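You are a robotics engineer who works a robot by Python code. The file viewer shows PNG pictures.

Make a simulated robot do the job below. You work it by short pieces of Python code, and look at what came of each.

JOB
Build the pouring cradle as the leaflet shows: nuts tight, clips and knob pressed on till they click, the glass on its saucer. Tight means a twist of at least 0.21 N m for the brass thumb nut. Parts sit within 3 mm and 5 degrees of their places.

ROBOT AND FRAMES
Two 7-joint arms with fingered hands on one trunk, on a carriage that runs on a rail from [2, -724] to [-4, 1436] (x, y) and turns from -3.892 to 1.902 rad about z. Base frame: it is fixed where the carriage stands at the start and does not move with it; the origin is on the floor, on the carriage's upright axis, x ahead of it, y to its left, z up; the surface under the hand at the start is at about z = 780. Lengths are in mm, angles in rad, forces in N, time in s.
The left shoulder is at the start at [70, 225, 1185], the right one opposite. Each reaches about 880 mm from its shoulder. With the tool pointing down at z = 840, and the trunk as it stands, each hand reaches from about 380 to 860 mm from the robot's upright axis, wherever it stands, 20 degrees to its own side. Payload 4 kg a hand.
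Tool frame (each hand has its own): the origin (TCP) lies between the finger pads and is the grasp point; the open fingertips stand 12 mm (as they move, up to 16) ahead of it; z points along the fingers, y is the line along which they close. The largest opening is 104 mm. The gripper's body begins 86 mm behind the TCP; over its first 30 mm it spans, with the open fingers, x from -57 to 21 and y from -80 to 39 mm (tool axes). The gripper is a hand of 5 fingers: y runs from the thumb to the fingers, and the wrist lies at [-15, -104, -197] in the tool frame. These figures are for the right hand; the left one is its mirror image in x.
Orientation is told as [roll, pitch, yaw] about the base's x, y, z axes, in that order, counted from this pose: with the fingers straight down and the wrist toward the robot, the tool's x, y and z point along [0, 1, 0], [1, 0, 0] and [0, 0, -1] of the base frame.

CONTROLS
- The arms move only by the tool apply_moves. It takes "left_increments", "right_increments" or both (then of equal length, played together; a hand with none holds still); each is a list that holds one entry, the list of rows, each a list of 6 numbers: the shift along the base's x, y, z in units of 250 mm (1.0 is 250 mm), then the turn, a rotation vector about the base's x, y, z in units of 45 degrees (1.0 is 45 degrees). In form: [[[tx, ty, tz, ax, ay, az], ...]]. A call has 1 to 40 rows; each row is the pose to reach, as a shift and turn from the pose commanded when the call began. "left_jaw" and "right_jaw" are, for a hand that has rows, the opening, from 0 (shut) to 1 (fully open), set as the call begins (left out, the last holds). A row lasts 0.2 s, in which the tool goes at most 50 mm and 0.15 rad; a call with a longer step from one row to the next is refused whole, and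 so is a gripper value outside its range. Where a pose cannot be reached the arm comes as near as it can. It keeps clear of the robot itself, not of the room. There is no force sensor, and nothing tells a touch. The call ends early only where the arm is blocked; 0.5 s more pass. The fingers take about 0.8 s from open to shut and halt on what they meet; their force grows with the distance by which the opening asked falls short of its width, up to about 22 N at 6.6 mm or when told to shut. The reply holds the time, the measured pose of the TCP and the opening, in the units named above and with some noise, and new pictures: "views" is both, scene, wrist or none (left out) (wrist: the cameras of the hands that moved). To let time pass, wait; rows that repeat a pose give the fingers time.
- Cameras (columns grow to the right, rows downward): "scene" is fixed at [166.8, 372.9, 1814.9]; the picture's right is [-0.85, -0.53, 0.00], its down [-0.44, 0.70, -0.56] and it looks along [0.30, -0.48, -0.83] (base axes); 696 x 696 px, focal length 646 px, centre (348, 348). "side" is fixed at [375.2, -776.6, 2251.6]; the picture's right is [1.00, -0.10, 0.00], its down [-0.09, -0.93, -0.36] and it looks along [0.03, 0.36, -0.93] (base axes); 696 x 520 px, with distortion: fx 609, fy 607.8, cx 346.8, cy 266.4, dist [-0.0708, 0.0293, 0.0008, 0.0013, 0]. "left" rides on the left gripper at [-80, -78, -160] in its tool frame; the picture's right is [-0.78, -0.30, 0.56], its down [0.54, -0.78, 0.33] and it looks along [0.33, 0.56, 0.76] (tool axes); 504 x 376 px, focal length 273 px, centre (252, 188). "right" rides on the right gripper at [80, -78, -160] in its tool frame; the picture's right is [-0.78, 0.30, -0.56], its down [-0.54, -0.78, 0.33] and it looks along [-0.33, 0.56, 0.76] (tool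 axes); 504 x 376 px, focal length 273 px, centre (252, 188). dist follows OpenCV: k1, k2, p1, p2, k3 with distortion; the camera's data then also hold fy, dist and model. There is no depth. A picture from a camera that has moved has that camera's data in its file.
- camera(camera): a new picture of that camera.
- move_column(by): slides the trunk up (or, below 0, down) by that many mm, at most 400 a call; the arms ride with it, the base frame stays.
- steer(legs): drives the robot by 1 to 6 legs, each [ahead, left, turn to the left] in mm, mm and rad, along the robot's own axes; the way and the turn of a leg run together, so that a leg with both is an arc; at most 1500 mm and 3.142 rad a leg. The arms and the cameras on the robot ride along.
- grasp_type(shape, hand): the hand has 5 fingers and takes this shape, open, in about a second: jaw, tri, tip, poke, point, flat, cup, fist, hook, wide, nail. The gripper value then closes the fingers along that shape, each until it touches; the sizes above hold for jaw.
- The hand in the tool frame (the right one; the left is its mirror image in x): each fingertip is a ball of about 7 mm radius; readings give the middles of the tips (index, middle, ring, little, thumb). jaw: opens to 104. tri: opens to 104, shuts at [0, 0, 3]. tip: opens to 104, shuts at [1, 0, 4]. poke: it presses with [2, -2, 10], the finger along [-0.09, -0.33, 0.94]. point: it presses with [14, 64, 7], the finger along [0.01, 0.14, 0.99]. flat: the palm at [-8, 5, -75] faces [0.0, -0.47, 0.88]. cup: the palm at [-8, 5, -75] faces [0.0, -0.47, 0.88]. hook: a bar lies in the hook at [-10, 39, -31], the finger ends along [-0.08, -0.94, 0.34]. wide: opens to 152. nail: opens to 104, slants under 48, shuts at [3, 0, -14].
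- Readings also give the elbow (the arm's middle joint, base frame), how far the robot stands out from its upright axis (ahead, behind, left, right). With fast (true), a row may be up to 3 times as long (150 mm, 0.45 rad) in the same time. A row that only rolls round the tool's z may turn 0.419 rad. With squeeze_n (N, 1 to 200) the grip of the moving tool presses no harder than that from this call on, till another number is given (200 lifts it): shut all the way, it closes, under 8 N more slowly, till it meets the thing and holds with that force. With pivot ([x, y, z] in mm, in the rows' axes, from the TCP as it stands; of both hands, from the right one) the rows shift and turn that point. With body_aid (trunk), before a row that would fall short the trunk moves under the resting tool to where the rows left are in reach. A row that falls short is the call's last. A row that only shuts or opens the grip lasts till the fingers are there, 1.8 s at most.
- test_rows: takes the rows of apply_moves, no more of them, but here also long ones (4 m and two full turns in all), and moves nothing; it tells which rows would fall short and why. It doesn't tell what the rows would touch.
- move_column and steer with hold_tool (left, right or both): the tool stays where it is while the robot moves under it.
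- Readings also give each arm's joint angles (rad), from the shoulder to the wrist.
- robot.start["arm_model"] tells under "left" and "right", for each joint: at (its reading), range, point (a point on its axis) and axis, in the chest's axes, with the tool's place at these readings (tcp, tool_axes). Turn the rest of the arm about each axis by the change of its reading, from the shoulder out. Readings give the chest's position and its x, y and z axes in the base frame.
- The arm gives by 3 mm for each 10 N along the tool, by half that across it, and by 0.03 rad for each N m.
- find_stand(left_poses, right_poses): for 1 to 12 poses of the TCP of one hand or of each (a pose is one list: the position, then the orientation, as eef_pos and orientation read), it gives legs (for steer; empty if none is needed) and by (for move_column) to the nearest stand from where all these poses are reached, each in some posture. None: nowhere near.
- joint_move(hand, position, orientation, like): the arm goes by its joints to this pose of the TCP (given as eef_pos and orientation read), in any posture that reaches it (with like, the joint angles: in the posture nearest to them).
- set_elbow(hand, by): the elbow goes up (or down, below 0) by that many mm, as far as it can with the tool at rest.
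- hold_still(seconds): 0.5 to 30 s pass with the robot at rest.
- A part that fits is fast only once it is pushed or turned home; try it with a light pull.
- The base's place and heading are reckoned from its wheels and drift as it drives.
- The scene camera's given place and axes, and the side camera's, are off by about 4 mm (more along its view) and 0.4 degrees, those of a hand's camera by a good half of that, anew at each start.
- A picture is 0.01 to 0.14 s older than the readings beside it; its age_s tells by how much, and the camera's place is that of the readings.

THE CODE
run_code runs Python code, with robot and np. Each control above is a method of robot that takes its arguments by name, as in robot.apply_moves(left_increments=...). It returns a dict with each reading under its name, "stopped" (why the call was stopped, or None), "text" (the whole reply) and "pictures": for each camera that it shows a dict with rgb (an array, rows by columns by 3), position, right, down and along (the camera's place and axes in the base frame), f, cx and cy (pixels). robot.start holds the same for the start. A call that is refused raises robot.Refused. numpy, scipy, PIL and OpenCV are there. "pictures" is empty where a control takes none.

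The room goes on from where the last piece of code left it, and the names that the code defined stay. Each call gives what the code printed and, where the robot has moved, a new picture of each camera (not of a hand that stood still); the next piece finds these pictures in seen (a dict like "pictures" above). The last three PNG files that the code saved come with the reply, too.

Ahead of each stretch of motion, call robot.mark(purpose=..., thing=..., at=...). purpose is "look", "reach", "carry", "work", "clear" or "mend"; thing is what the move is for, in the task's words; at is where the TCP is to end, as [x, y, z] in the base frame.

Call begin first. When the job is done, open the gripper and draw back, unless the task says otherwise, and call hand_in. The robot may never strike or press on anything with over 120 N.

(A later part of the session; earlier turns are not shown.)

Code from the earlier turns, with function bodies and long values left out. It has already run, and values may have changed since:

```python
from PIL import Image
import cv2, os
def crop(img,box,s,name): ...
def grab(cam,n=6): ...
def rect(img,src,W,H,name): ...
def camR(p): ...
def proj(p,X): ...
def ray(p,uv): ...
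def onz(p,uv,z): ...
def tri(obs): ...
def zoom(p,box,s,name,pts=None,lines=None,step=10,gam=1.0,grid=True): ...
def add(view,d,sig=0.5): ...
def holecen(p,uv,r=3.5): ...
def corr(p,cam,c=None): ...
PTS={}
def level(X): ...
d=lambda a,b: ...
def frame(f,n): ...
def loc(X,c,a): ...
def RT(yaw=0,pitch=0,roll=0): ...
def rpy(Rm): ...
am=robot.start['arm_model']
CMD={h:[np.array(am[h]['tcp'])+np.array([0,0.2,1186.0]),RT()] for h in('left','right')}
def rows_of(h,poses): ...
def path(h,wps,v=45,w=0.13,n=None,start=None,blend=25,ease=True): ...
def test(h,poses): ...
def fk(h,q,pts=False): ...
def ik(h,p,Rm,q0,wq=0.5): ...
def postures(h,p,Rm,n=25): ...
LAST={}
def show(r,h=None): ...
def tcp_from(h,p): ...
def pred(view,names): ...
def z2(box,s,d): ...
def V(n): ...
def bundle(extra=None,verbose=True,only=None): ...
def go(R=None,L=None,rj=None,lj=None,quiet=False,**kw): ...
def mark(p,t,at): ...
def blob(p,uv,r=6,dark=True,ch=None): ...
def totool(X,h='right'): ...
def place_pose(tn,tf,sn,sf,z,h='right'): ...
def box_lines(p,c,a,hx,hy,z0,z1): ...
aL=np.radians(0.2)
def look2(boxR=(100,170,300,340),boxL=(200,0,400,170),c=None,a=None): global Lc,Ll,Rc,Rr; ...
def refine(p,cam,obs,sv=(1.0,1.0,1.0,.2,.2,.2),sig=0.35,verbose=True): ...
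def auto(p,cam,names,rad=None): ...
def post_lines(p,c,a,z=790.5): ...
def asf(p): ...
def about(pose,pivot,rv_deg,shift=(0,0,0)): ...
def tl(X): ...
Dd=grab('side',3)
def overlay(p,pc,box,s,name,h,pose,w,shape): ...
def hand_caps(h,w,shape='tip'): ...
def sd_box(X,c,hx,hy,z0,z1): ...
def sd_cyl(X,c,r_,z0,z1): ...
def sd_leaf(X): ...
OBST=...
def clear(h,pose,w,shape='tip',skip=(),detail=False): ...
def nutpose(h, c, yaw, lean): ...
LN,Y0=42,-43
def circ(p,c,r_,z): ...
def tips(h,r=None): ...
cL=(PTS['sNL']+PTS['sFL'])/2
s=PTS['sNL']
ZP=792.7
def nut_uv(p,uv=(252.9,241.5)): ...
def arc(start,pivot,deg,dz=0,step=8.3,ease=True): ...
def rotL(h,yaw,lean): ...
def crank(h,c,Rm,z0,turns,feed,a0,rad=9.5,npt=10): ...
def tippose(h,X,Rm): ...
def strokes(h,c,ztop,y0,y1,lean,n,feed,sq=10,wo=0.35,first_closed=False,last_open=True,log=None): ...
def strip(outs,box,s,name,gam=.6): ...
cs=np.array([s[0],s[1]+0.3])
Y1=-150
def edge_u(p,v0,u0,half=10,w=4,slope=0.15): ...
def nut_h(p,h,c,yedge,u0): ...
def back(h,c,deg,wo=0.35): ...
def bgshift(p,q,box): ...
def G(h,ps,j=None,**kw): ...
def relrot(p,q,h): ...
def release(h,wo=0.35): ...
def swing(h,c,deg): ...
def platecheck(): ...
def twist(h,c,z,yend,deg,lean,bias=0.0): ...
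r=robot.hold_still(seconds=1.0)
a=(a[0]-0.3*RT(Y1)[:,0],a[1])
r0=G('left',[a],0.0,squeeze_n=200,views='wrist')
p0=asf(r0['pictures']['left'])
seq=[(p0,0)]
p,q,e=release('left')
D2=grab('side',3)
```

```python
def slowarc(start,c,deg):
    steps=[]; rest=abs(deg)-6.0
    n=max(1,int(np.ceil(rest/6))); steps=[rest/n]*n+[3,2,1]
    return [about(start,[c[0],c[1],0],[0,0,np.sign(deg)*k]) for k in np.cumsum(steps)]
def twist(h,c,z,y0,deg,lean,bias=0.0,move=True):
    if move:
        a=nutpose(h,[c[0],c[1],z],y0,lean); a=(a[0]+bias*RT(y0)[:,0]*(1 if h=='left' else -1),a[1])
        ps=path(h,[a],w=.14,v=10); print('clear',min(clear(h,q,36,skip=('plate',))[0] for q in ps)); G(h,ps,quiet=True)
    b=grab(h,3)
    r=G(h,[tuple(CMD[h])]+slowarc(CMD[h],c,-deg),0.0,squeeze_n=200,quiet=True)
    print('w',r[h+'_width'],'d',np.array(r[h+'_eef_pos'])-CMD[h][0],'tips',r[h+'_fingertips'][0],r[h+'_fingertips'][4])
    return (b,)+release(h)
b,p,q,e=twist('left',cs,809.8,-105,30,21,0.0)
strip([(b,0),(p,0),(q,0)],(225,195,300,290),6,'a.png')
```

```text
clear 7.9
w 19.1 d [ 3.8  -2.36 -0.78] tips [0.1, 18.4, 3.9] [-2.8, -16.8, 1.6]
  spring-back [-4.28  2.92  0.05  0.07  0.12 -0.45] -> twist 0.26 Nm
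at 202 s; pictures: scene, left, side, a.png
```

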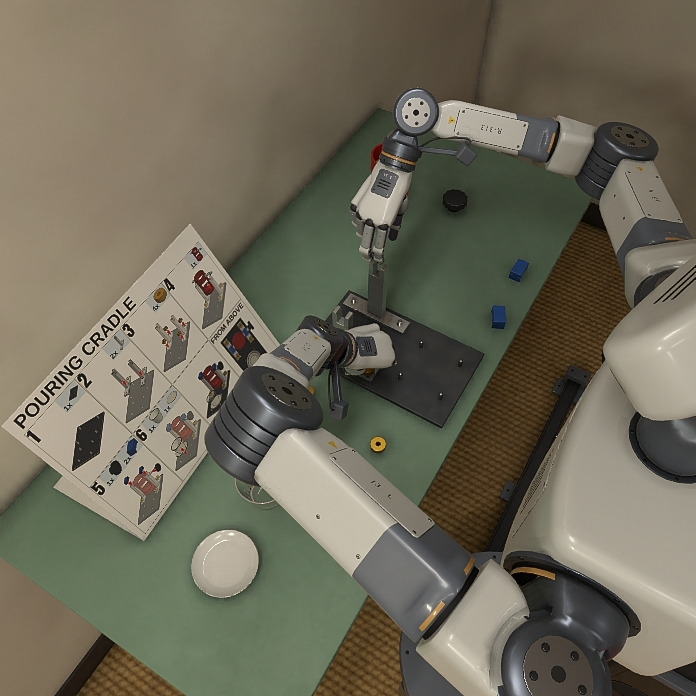

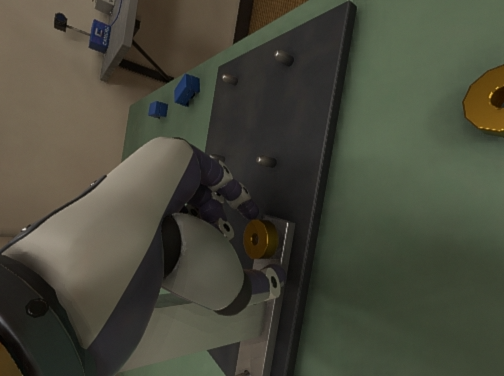

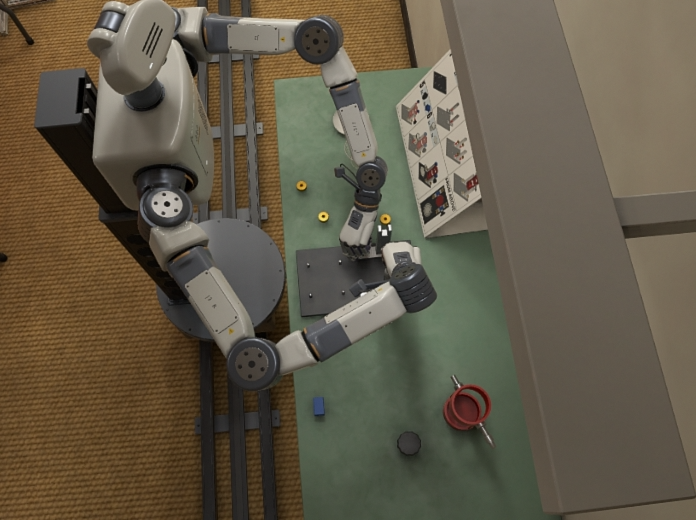

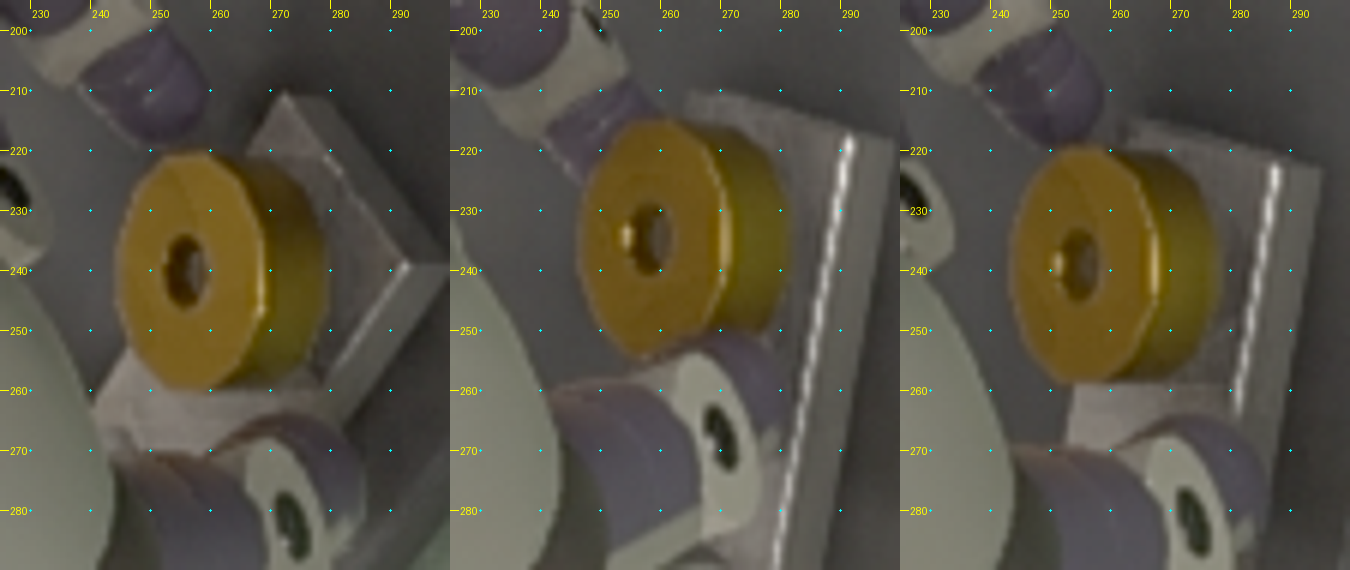

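```python
q1=q
b,p,q,e=twist('left',cs,809.8,-105,30,21,-1.2)
def facet(p,h,c,ztop,hole=None):
    pc=corr(p,h); u=proj(pc,[c[0],c[1],ztop])[0]
    rgb=p['f32']; y=(rgb[...,0]-rgb[...,2])/(rgb.sum(2)+10)
    # rectify the top face
    xs=np.arange(-20,20,0.1); X,Y=np.meshgrid(xs,-xs); uv=proj(pc,np.c_[X.ravel()+c[0],Y.ravel()+c[1],np.full(X.size,ztop)])
    im=cv2.remap(p['rgb'],(uv[:,0]-.5).reshape(X.shape).astype(np.float32),(uv[:,1]-.5).reshape(X.shape).astype(np.float32),cv2.INTER_CUBIC)
    return (255*(im/255.)**.55).astype(np.uint8)
Image.fromarray(np.hstack([facet(x,'left',s,815) for x in (q1,b,q)])).save('b.png')
strip([(q1,0),(p,0),(q,0)],(225,195,300,290),6,'a.png')
```

```text
clear 9.4
w 20.5 d [-2.55  1.69  0.62] tips [-0.3, 18.8, 3.6] [-5.1, -16.5, 3.4]
  spring-back [ 1.97 -2.39 -0.9  -0.18 -0.04 -0.05] -> twist 0.03 Nm
at 208 s; pictures: scene, side, b.png, a.png
```

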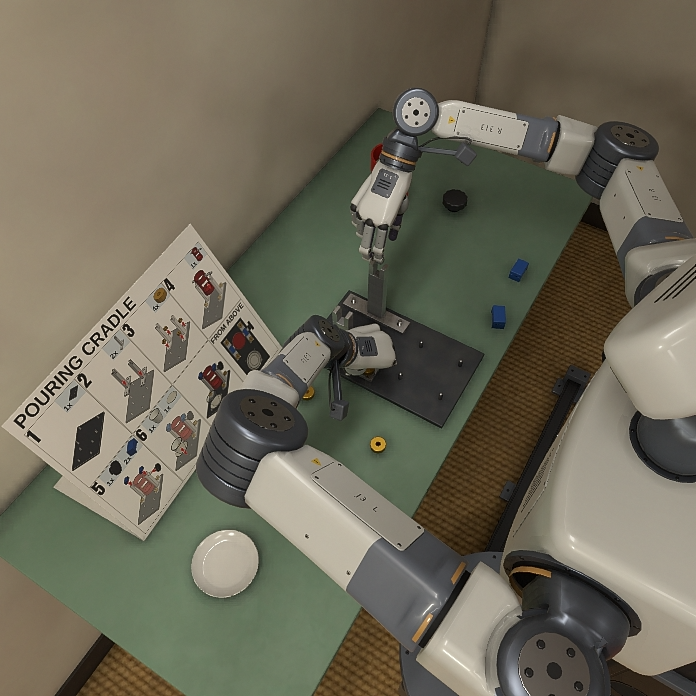

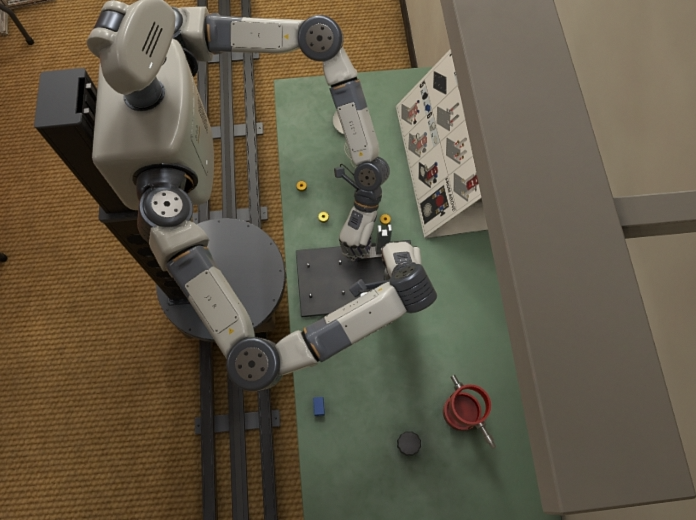

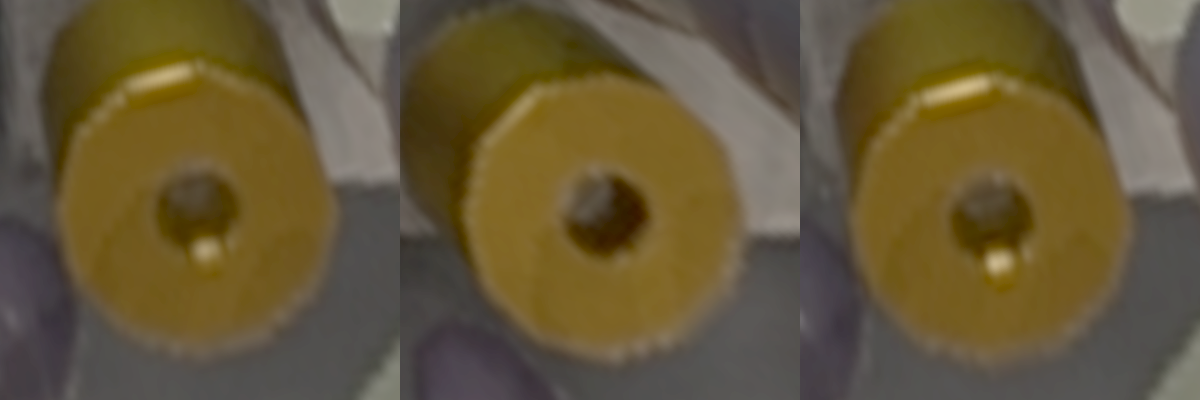

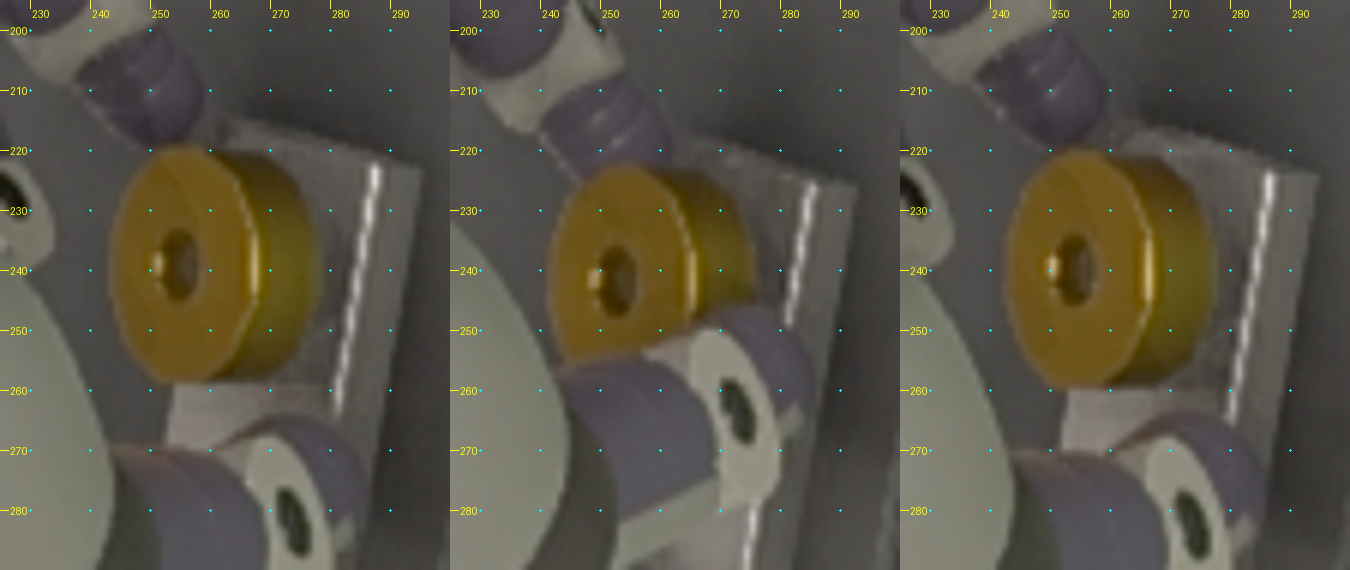

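```python
def tripose(h,c,yaw,lean):
    Rm=nutpose(h,c,yaw,lean)[1]; return np.array(c,float)-Rm@np.array([0,1.0,3.3]),Rm
a=tripose('left',[*cs,810.2],-103,21)
print(clear('left',a,104,'tri',skip=('plate',)),[clear('left',tripose('left',[*cs,810.2],y,21),34,'tri',skip=('plate',)) for y in(-103,-120,-138)])
G('left',path('left',[a],w=.14,v=10),quiet=True)
r=robot.grasp_type(shape='tri',hand='left'); print(r['left_fingertips'])
q1=q
b,p,q,e=twist('left',cs,0,0,33,21,move=False)
Image.fromarray(np.hstack([facet(x,'left',s,815) for x in (q1,b,q)])).save('b.png')
strip([(q1,0),(p,0),(q,0)],(225,195,300,290),6,'a.png')
```

```text
(np.float64(8.6), 'postL', [39.0, 1.0, -42.0]) [(np.float64(8.6), 'postL', [39.0, 1.0, -42.0]), (np.float64(10.9), 'postL', [39.0, 1.0, -42.0]), (np.float64(7.6), 'postL', [39.0, -22.0, -108.0])]
[[-8.3, 58.5, 3.8], [8.9, 52.9, 3.7], [25.0, -7.2, -54.6], [36.3, -9.1, -61.9], [0.3, -58.8, 2.1]]
w 12.0 d [ 2.98 -7.78  1.12] tips [-6.4, 16.7, 5.4] [8.0, 1.1, -3.6]
  spring-back [-3.5   9.34 -1.72  0.82 -0.07 -0.69] -> twist 0.40 Nm
at 217 s; pictures: scene, side, b.png, a.png
```

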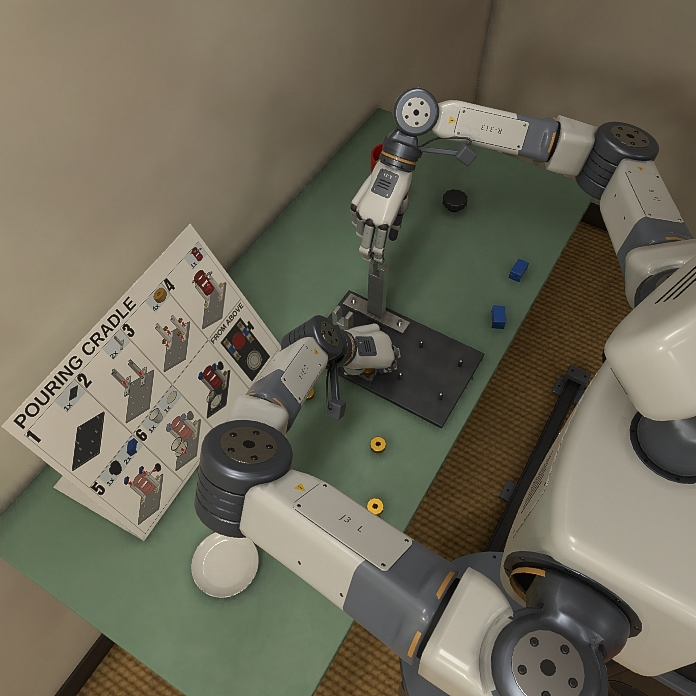

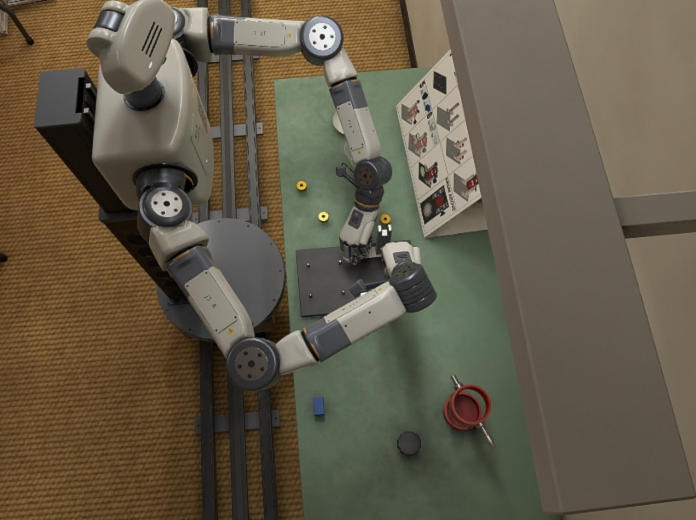

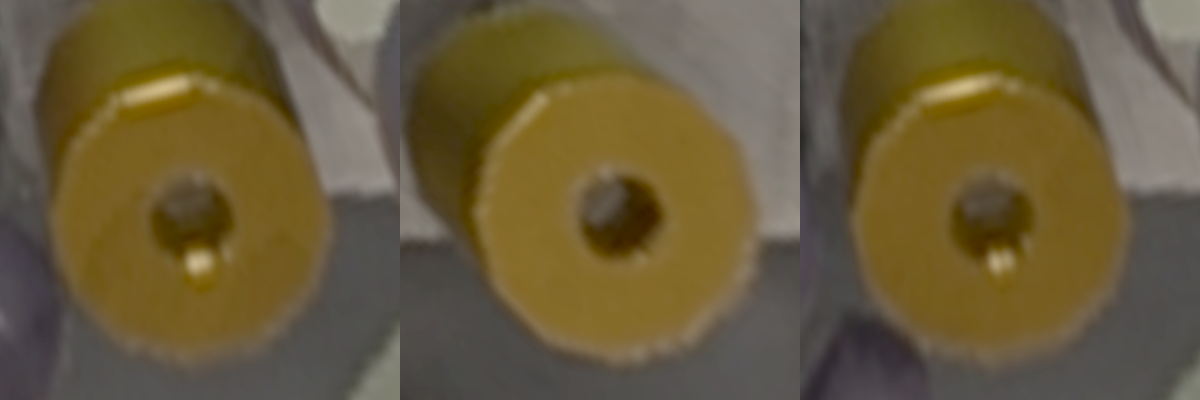

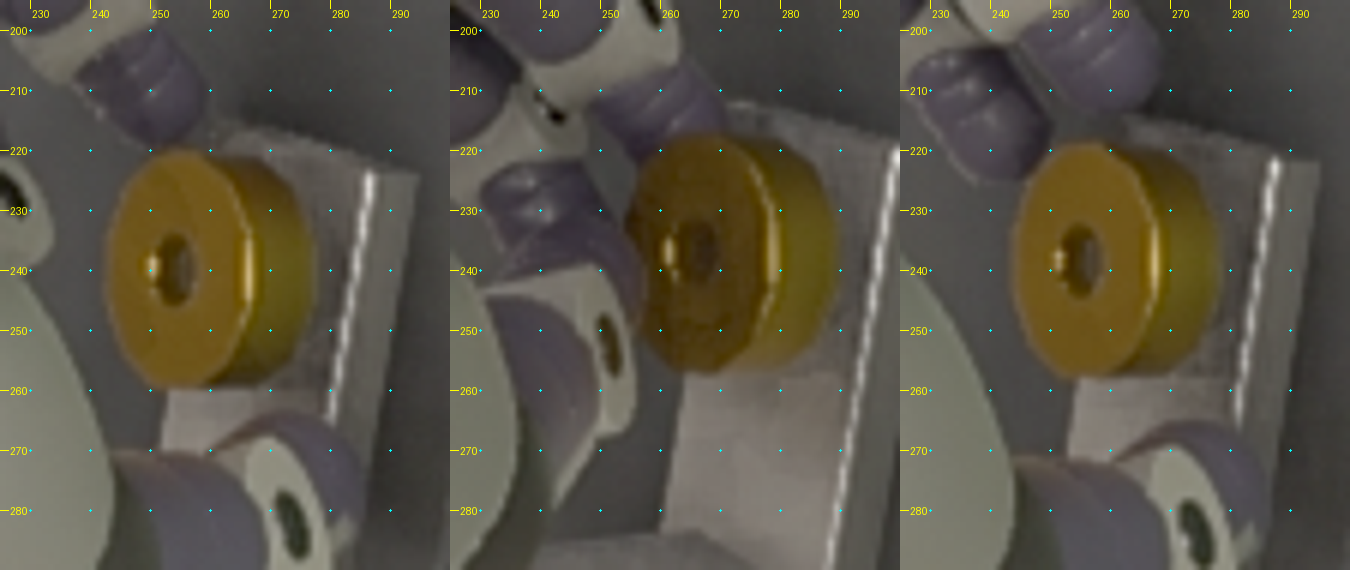

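```python
p0,Rm=CMD['left']
park=np.array([478,200,985.])
pl=path('left',[(p0+[-8,8,45],Rm),(p0+[-25,70,130],nutpose('left',[0,0,0],-105,15)[1]),(park,RT(-45))],v=45,blend=15)
print([clear('left',q,36,'tri',skip=('plate',))[:2] for q in pl], test('left',pl).split('\n')[0])
mark('clear','first thumb nut',park)
r=go(None,pl)
for st in('sFR','sFL'):
  for ln in(-8,-12,-16):
    print(st,ln,[(y,float(clear('right',tripose('right',[*PTS[st][:2],810],y,ln),35,'tri',skip=('plate',))[0])) for y in range(30,161,10)])
for st in('sFR','sFL'):
    ps=path('right',[tripose('right',[*PTS[st][:2],815],140,-12)])+[tripose('right',[*PTS[st][:2],810],y,-12) for y in range(140,34,-8)]
    print(st,len(ps),test('right',ps).split('\n')[0])
```

```text
[(np.float64(11.0), 'postL'), (np.float64(19.4), 'postL'), (np.float64(23.0), 'postL'), (np.float64(28.1), 'postL'), (np.float64(40.4), 'postL'), (np.float64(55.6), 'postL'), (np.float64(70.2), 'postL'), (np.float64(93.4), 'postL'), (np.float64(96.7), 'glass'), (np.float64(88.2), 'glass'), (np.float64(89.7), 'glass'), (np.float64(94.6), 'glass'), (np.float64(99.9), 'glass'), (np.float64(104.8), 'glass'), (np.float64(111.4), 'glass'), (np.float64(114.8), 'glass')] every row is in reach
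t 222.2 stopped None chest [-1.0, 0.3, 1186.4]
left [477.4 200.1 983.7] d [-0.6  0.1 -1.3] drot [-0.08 -0.08  0.19] w 38.9 q [0.513, 0.482, -0.093, 2.152, -2.162, 1.862, 3.011]
sFR -8 [(30, 3.3), (40, 9.5), (50, 14.9), (60, 19.6), (70, 20.0), (80, 20.0), (90, 20.0), (100, 19.8), (110, 15.3), (120, 11.1), (130, 6.5), (140, 1.2), (150, -4.3), (160, -9.7)]
sFR -12 [(30, 4.8), (40, 10.3), (50, 15.1), (60, 19.4), (70, 19.4), (80, 19.4), (90, 19.4), (100, 19.4), (110, 15.5), (120, 11.2), (130, 7.1), (140, 2.2), (150, -2.9), (160, -8.3)]
sFR -16 [(30, 5.6), (40, 10.7), (50, 15.2), (60, 18.8), (70, 18.8), (80, 18.8), (90, 18.8), (100, 18.8), (110, 15.6), (120, 11.4), (130, 7.6), (140, 3.3), (150, -1.9), (160, -6.6)]
sFL -8 [(30, 3.2), (40, 9.3), (50, 9.9), (60, 15.2), (70, 20.0), (80, 20.0), (90, 20.0), (100, 19.8), (110, 15.3), (120, 11.1), (130, 6.5), (140, 1.2), (150, -4.2), (160, -9.6)]
sFL -12 [(30, 4.6), (40, 3.6), (50, 7.0), (60, 17.2), (70, 19.4), (80, 19.4), (90, 19.4), (100, 19.4), (110, 15.5), (120, 11.2), (130, 7.1), (140, 2.3), (150, -2.9), (160, -8.2)]
sFL -16 [(30, -2.1), (40, -2.4), (50, 6.8), (60, 18.8), (70, 18.8), (80, 18.8), (90, 18.8), (100, 18.8), (110, 15.6), (120, 11.4), (130, 7.6), (140, 3.3), (150, -1.9), (160, -6.6)]
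sFR 23 every row is in reach
sFL 23 every row is in reach
at 222 s; pictures: scene, left, side
```

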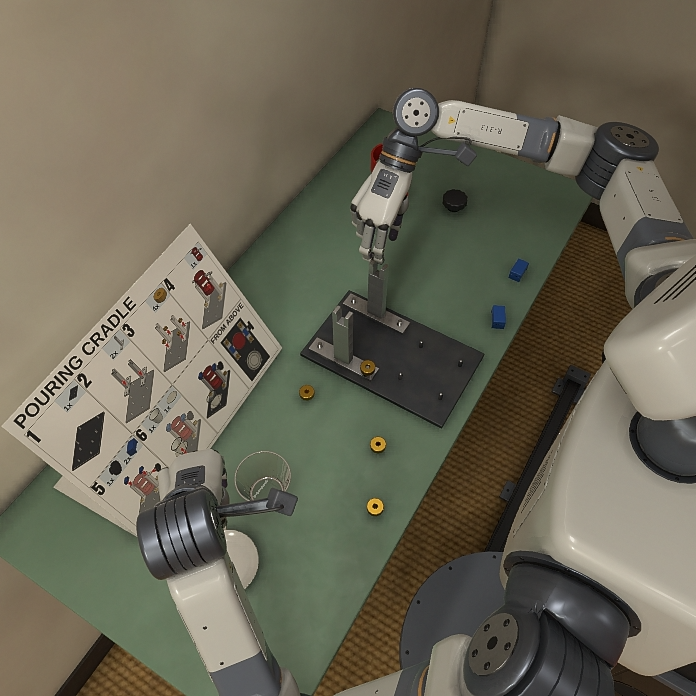

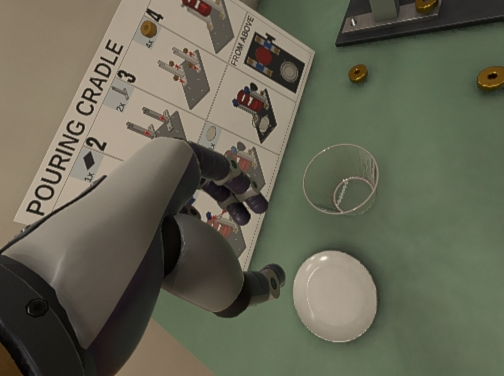

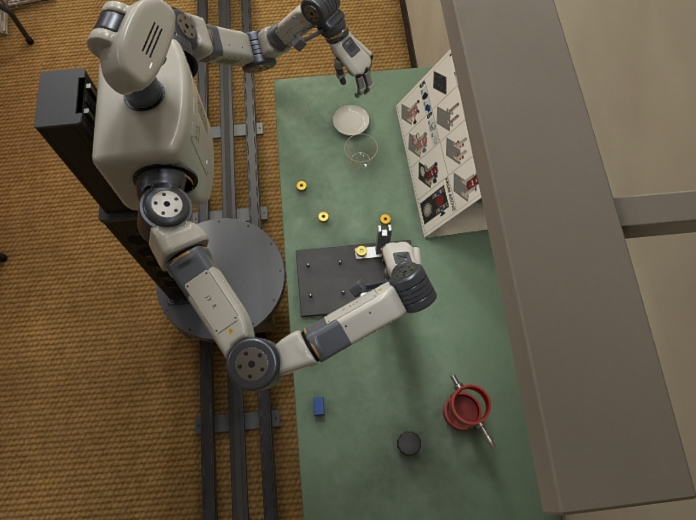

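```python
OBST['glass']=lambda X:sd_cyl(X,(494,98),44,779,880)
for k in('n1','n3','n4'):
    print(k,[(y,)+tuple(map(lambda v:v if isinstance(v,str) else float(v),clear('right',tripose('right',[*PTS[k][:2],790.8],y,-8),44,'tri',skip=('floor',))[:2])) for y in range(0,151,15)])
qn=np.array(LAST['right_joint angles']); print(qn)
def sweep(h,poses,q,verbose=True):
    rg=np.array(am[h]['range']); out=[]
    for p,Rm in poses:
        # pull toward the middle of the ranges
        for it in range(3): q,e=ik(h,p,Rm,q+0.08*(rg.mean(1)-q)/((rg[:,1]-rg[:,0])/4)**2)
        out.append((q,e))
        if verbose: print(np.degrees(rpy(Rm)).round(),q,round(e,1),fk(h,q,True)[2][3].round())
    return out
for ln in(-8,):
    for y in(-40,-70,-100,-140):
        print(y,[(round(m,2),q.round(2).tolist(),e.round().tolist()) for m,q,e in postures('right',*tripose('right',[*PTS['sNR'][:2],810],y,ln),n=25)[:3]])
```

```text
n1 [(0, 13.1, 'postL'), (15, 3.6, 'postL'), (30, -17.0, 'postL'), (45, -28.2, 'postL'), (60, -31.1, 'postL'), (75, -11.7, 'postL'), (90, 9.0, 'postL'), (105, 10.1, 'postL'), (120, 10.3, 'postL'), (135, 18.8, 'postL'), (150, 38.4, 'postL')]
n3 [(0, 47.3, 'plate'), (15, 51.5, 'plate'), (30, 55.0, 'plate'), (45, 50.4, 'plate'), (60, 44.9, 'plate'), (75, 41.7, 'plate'), (90, 41.1, 'plate'), (105, 27.0, 'postL'), (120, 21.3, 'postL'), (135, 33.0, 'postL'), (150, 55.8, 'postL')]
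n4 [(0, 85.9, 'glass'), (15, 84.1, 'glass'), (30, 82.8, 'glass'), (45, 82.0, 'glass'), (60, 79.7, 'glass'), (75, 69.9, 'glass'), (90, 63.6, 'glass'), (105, 63.2, 'glass'), (120, 64.6, 'glass'), (135, 60.6, 'glass'), (150, 55.4, 'glass')]
[ 1.23  1.11 -1.11  1.55 -1.13  1.46  1.98]
-40 [(np.float64(0.34), [0.03, 0.67, -0.28, 2.17, 0.11, -1.57, 1.24], [96.0, -431.0, 916.0]), (np.float64(0.34), [0.44, 1.08, -0.89, 2.17, 0.33, -1.46, 1.73], [156.0, -517.0, 1033.0]), (np.float64(0.34), [0.61, 1.13, -1.1, 2.17, 0.36, -1.43, 1.82], [170.0, -524.0, 1058.0])]
-70 [(np.float64(0.36), [1.47, 0.92, -2.06, 2.09, 0.73, -1.59, 2.64], [287.0, -486.0, 1154.0]), (np.float64(0.27), [0.06, -0.02, 0.0, 2.09, -0.59, -1.74, 1.04], [112.0, -217.0, 848.0]), (np.float64(0.21), [0.07, 0.08, -0.07, 2.09, -0.51, -1.8, 1.14], [113.0, -252.0, 849.0])]
-100 [(np.float64(0.16), [1.3, 0.83, -1.79, 1.91, -2.16, 1.85, -0.19], [305.0, -461.0, 1116.0]), (np.float64(0.13), [0.21, -0.22, 0.08, 1.91, -0.95, -1.88, 1.34], [158.0, -152.0, 865.0]), (np.float64(0.05), [1.28, 0.83, -1.77, 1.91, 0.97, -1.86, 2.95], [303.0, -462.0, 1112.0])]
-140 [(np.float64(0.0), [1.82, 0.44, -2.57, 1.62, -1.25, 1.36, 0.25], [377.0, -360.0, 1247.0]), (np.float64(0.0), [1.17, 0.74, -1.54, 1.62, -1.86, 2.01, 0.26], [315.0, -438.0, 1083.0]), (np.float64(0.0), [1.17, 0.74, -1.54, 1.62, -1.86, 2.01, 0.26], [315.0, -438.0, 1083.0])]
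at 222 s; pictures: none, as the robot has not moved
```

```python
LF=-8; F0,F1=132,35
def minclear(h,ps,w,shape,skip=('floor','plate')):
    c=[clear(h,q,w,shape,skip=skip) for q in ps]; return min(c,key=lambda x:x[0])
n=PTS['n1']; g=tripose('right',[n[0],n[1],791.0],F0,LF)
pr=path('right',[([g[0][0]+8,g[0][1]-40,985],g[1]),(g[0]+[4,6,120],g[1]),(g[0]+[0,0,30],g[1]),g],v=42,blend=14)
print(len(pr),minclear('right',pr,44,'tri'),test('right',pr).split('\n')[0])
mark('reach','second thumb nut',g[0])
r=go(pr,rj=0.42); print(r['right_fingertips'])
Rr=grab('right',3); Rc=corr(Rr,'right')
def tips3(h): return CMD[h][0]+np.array(LAST[h+'_fingertips'])[[0,1,4]]@CMD[h][1].T
zoom(Rr,(180,170,320,320),8,'a.png',gam=.6,lines=[circ(Rc,n,14,n[2])],pts=proj(Rc,tips3('right')))
Ll=grab('left',3); Lc=corr(Ll,'left')
zoom(Ll,(320,30,400,110),12,'b.png',gam=.6,lines=[circ(Lc,n,14,n[2])],pts=proj(Lc,tips3('right')))
```

```text
13 (np.float64(15.9), 'postL', [84.0, -85.0, -170.0]) every row is in reach
t 225.2 stopped None chest [-1.0, 0.1, 1186.5]
right [541.2 -90.7 794.2] d [-0.01 -1.37 -0.07] drot [-0.09  0.1  -0.22] w 43.5 q [1.145, 0.288, -1.356, 0.901, -1.321, 1.609, 1.447]
[[9.3, 28.9, 3.4], [-7.4, 29.0, 4.2], [-24.6, -6.7, -56.1], [-37.1, -9.1, -61.6], [0.5, -30.4, 1.9]]
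at 225 s; pictures: scene, right, side, a.png, b.png
```

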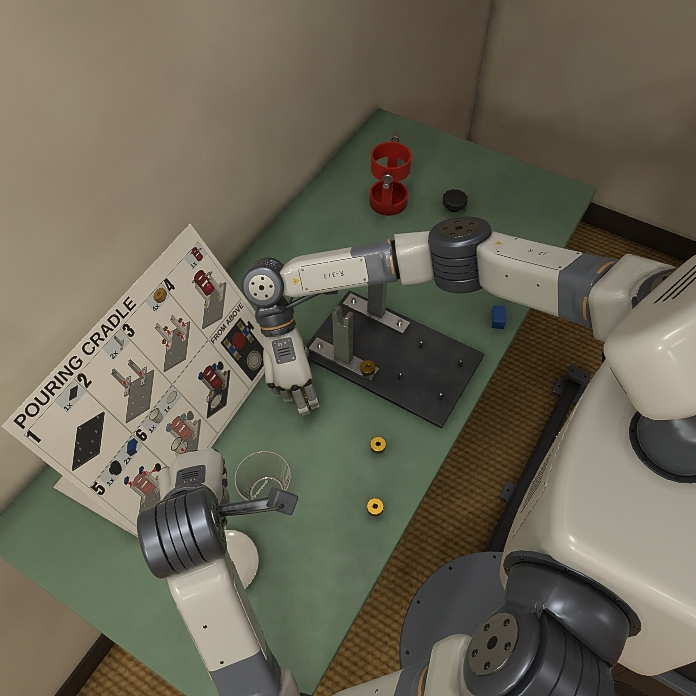

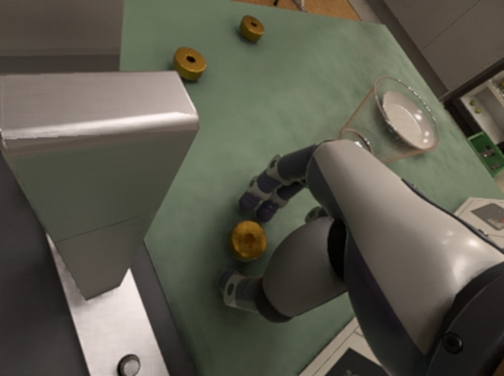

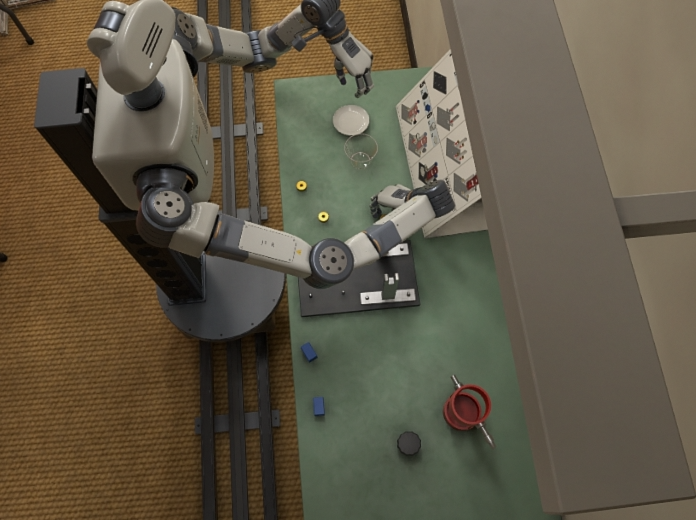

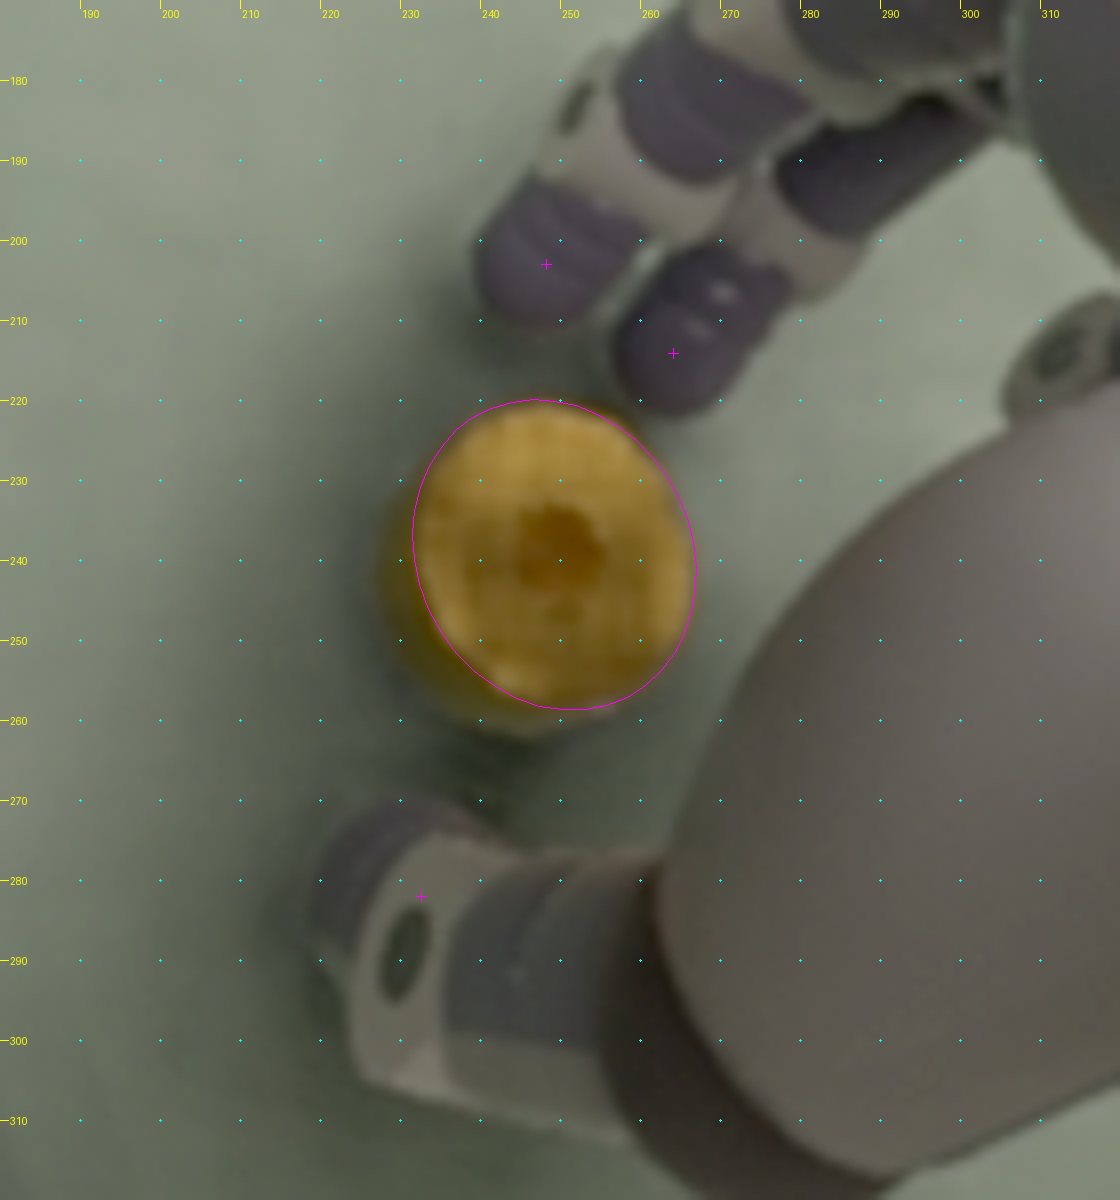

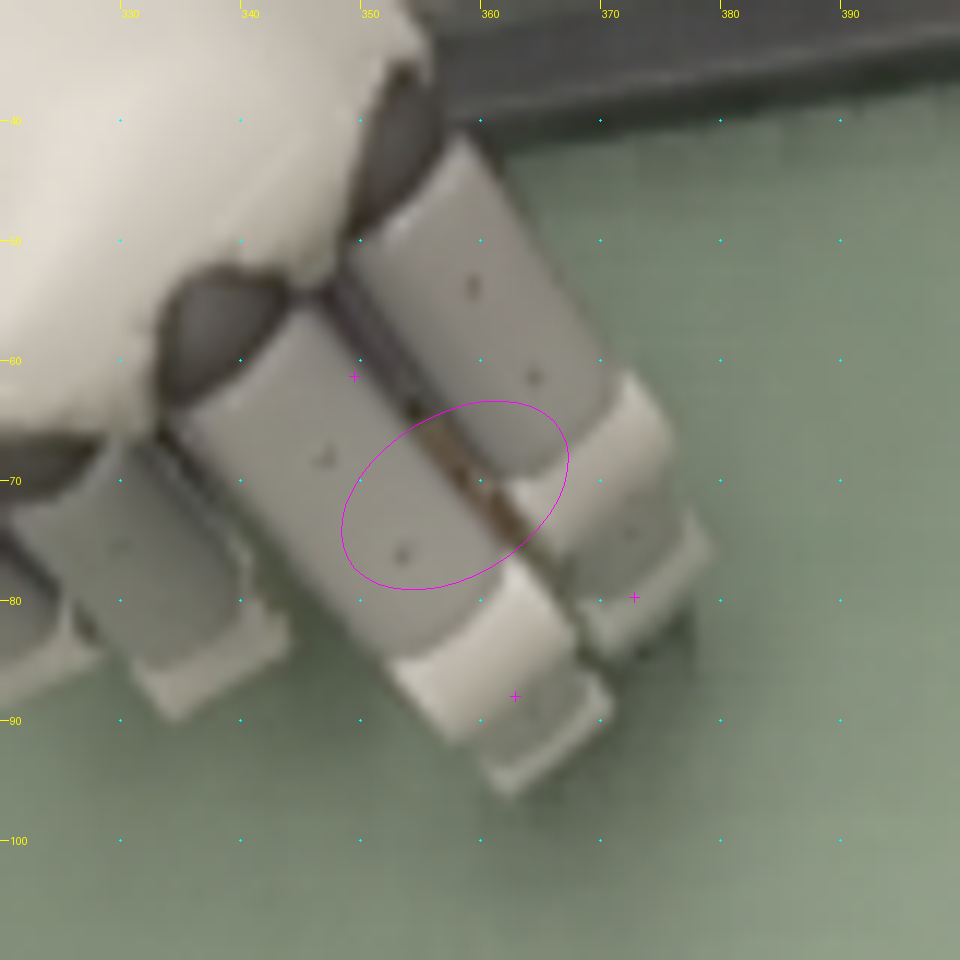

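```python
def nutface(p,pc,uv0,ztop):
    """centre of the nut's bore in the picture"""
    mm=np.linalg.norm(onz(pc,uv0,ztop)-pc['position'])/pc['f']
    return blob(p,uv0,7.0/mm,True,0)
u_before=nutface(Rr,Rc,(250,238.7),796)
r=G('right',[tuple(CMD['right'])],0.0,squeeze_n=10,views='wrist'); print(r['right_fingertips'])
Pg=asf(r['pictures']['right']); u_g=nutface(Pg,Rc,(250,238.7),796); dn=onz(Rc,u_g,796)-onz(Rc,u_before,796); print(u_before,u_g,dn)
g=(CMD['right'][0].copy(),CMD['right'][1].copy()); s=PTS['sFL']
hov=g[0]+(s-n-dn)+[0,0,14.5+6]
pr=path('right',[(g[0]+[6,0,44],g[1]),(hov+[10,16,7],g[1]),(hov,g[1])],v=25,blend=10)
print(len(pr),minclear('right',pr,24,'tri'),test('right',pr).split('\n')[0])
mark('carry','second thumb nut',hov-[0,0,11])
r=go(pr); print(r['right_fingertips'])
Rr=grab('right',3); Ll=grab('left',3); Ss=grab('scene',3); Dd=grab('side',3)
Rc=corr(Rr,'right'); Lc=corr(Ll,'left'); Sc=corr(Ss,'scene'); Dc=corr(Dd,'side'); zt=s[2]+20.5
zoom(Rr,(170,170,310,320),8,'a.png',gam=.6,lines=[circ(Rc,s,14,zt),circ(Rc,s,3.5,s[2])]+post_lines(Rc,cL,aL,ZP))
zoom(Ll,(325,0,405,60),12,'b.png',gam=.6,lines=[circ(Lc,s,14,zt)])
zoom(Ss,(290,310,350,370),16,'c.png',gam=.6,lines=[circ(Sc,s,14,zt)])
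```

```text
t 226.8 stopped None chest [-1.0, 0.2, 1186.5]
right [541.6 -90.7 794.6] d [ 0.39 -1.37  0.33] drot [-0.09  0.1  -0.22] w 20.1 q [1.147, 0.288, -1.356, 0.902, -1.321, 1.609, 1.447]
[[7.8, 15.5, 4.2], [-9.5, 15.0, 3.8], [-25.5, -6.7, -57.6], [-36.9, -8.2, -63.9], [0.4, -21.4, 2.8]]
[248.5  240.42] [243.43 245.92] [ 1.99 -5.52  0.  ]
8 (np.float64(7.7), 'postL', [9.0, 26.0, -6.0]) every row is in reach
t 228.7 stopped None chest [0.2, -0.7, 1185.6]
right [ 569.2 -176.5  830.9] d [-0.63 -0.86 -0.12] drot [-0.01  0.02 -0.22] w 19.5 q [1.222, 0.384, -1.339, 0.812, -1.295, 1.742, 1.306]
[[8.8, 13.9, 3.6], [-8.4, 15.0, 4.2], [-24.9, -4.0, -65.6], [-37.1, -4.7, -70.4], [0.4, -21.4, 2.8]]
at 229 s; pictures: scene, right, side, a.png, b.png, c.png
```

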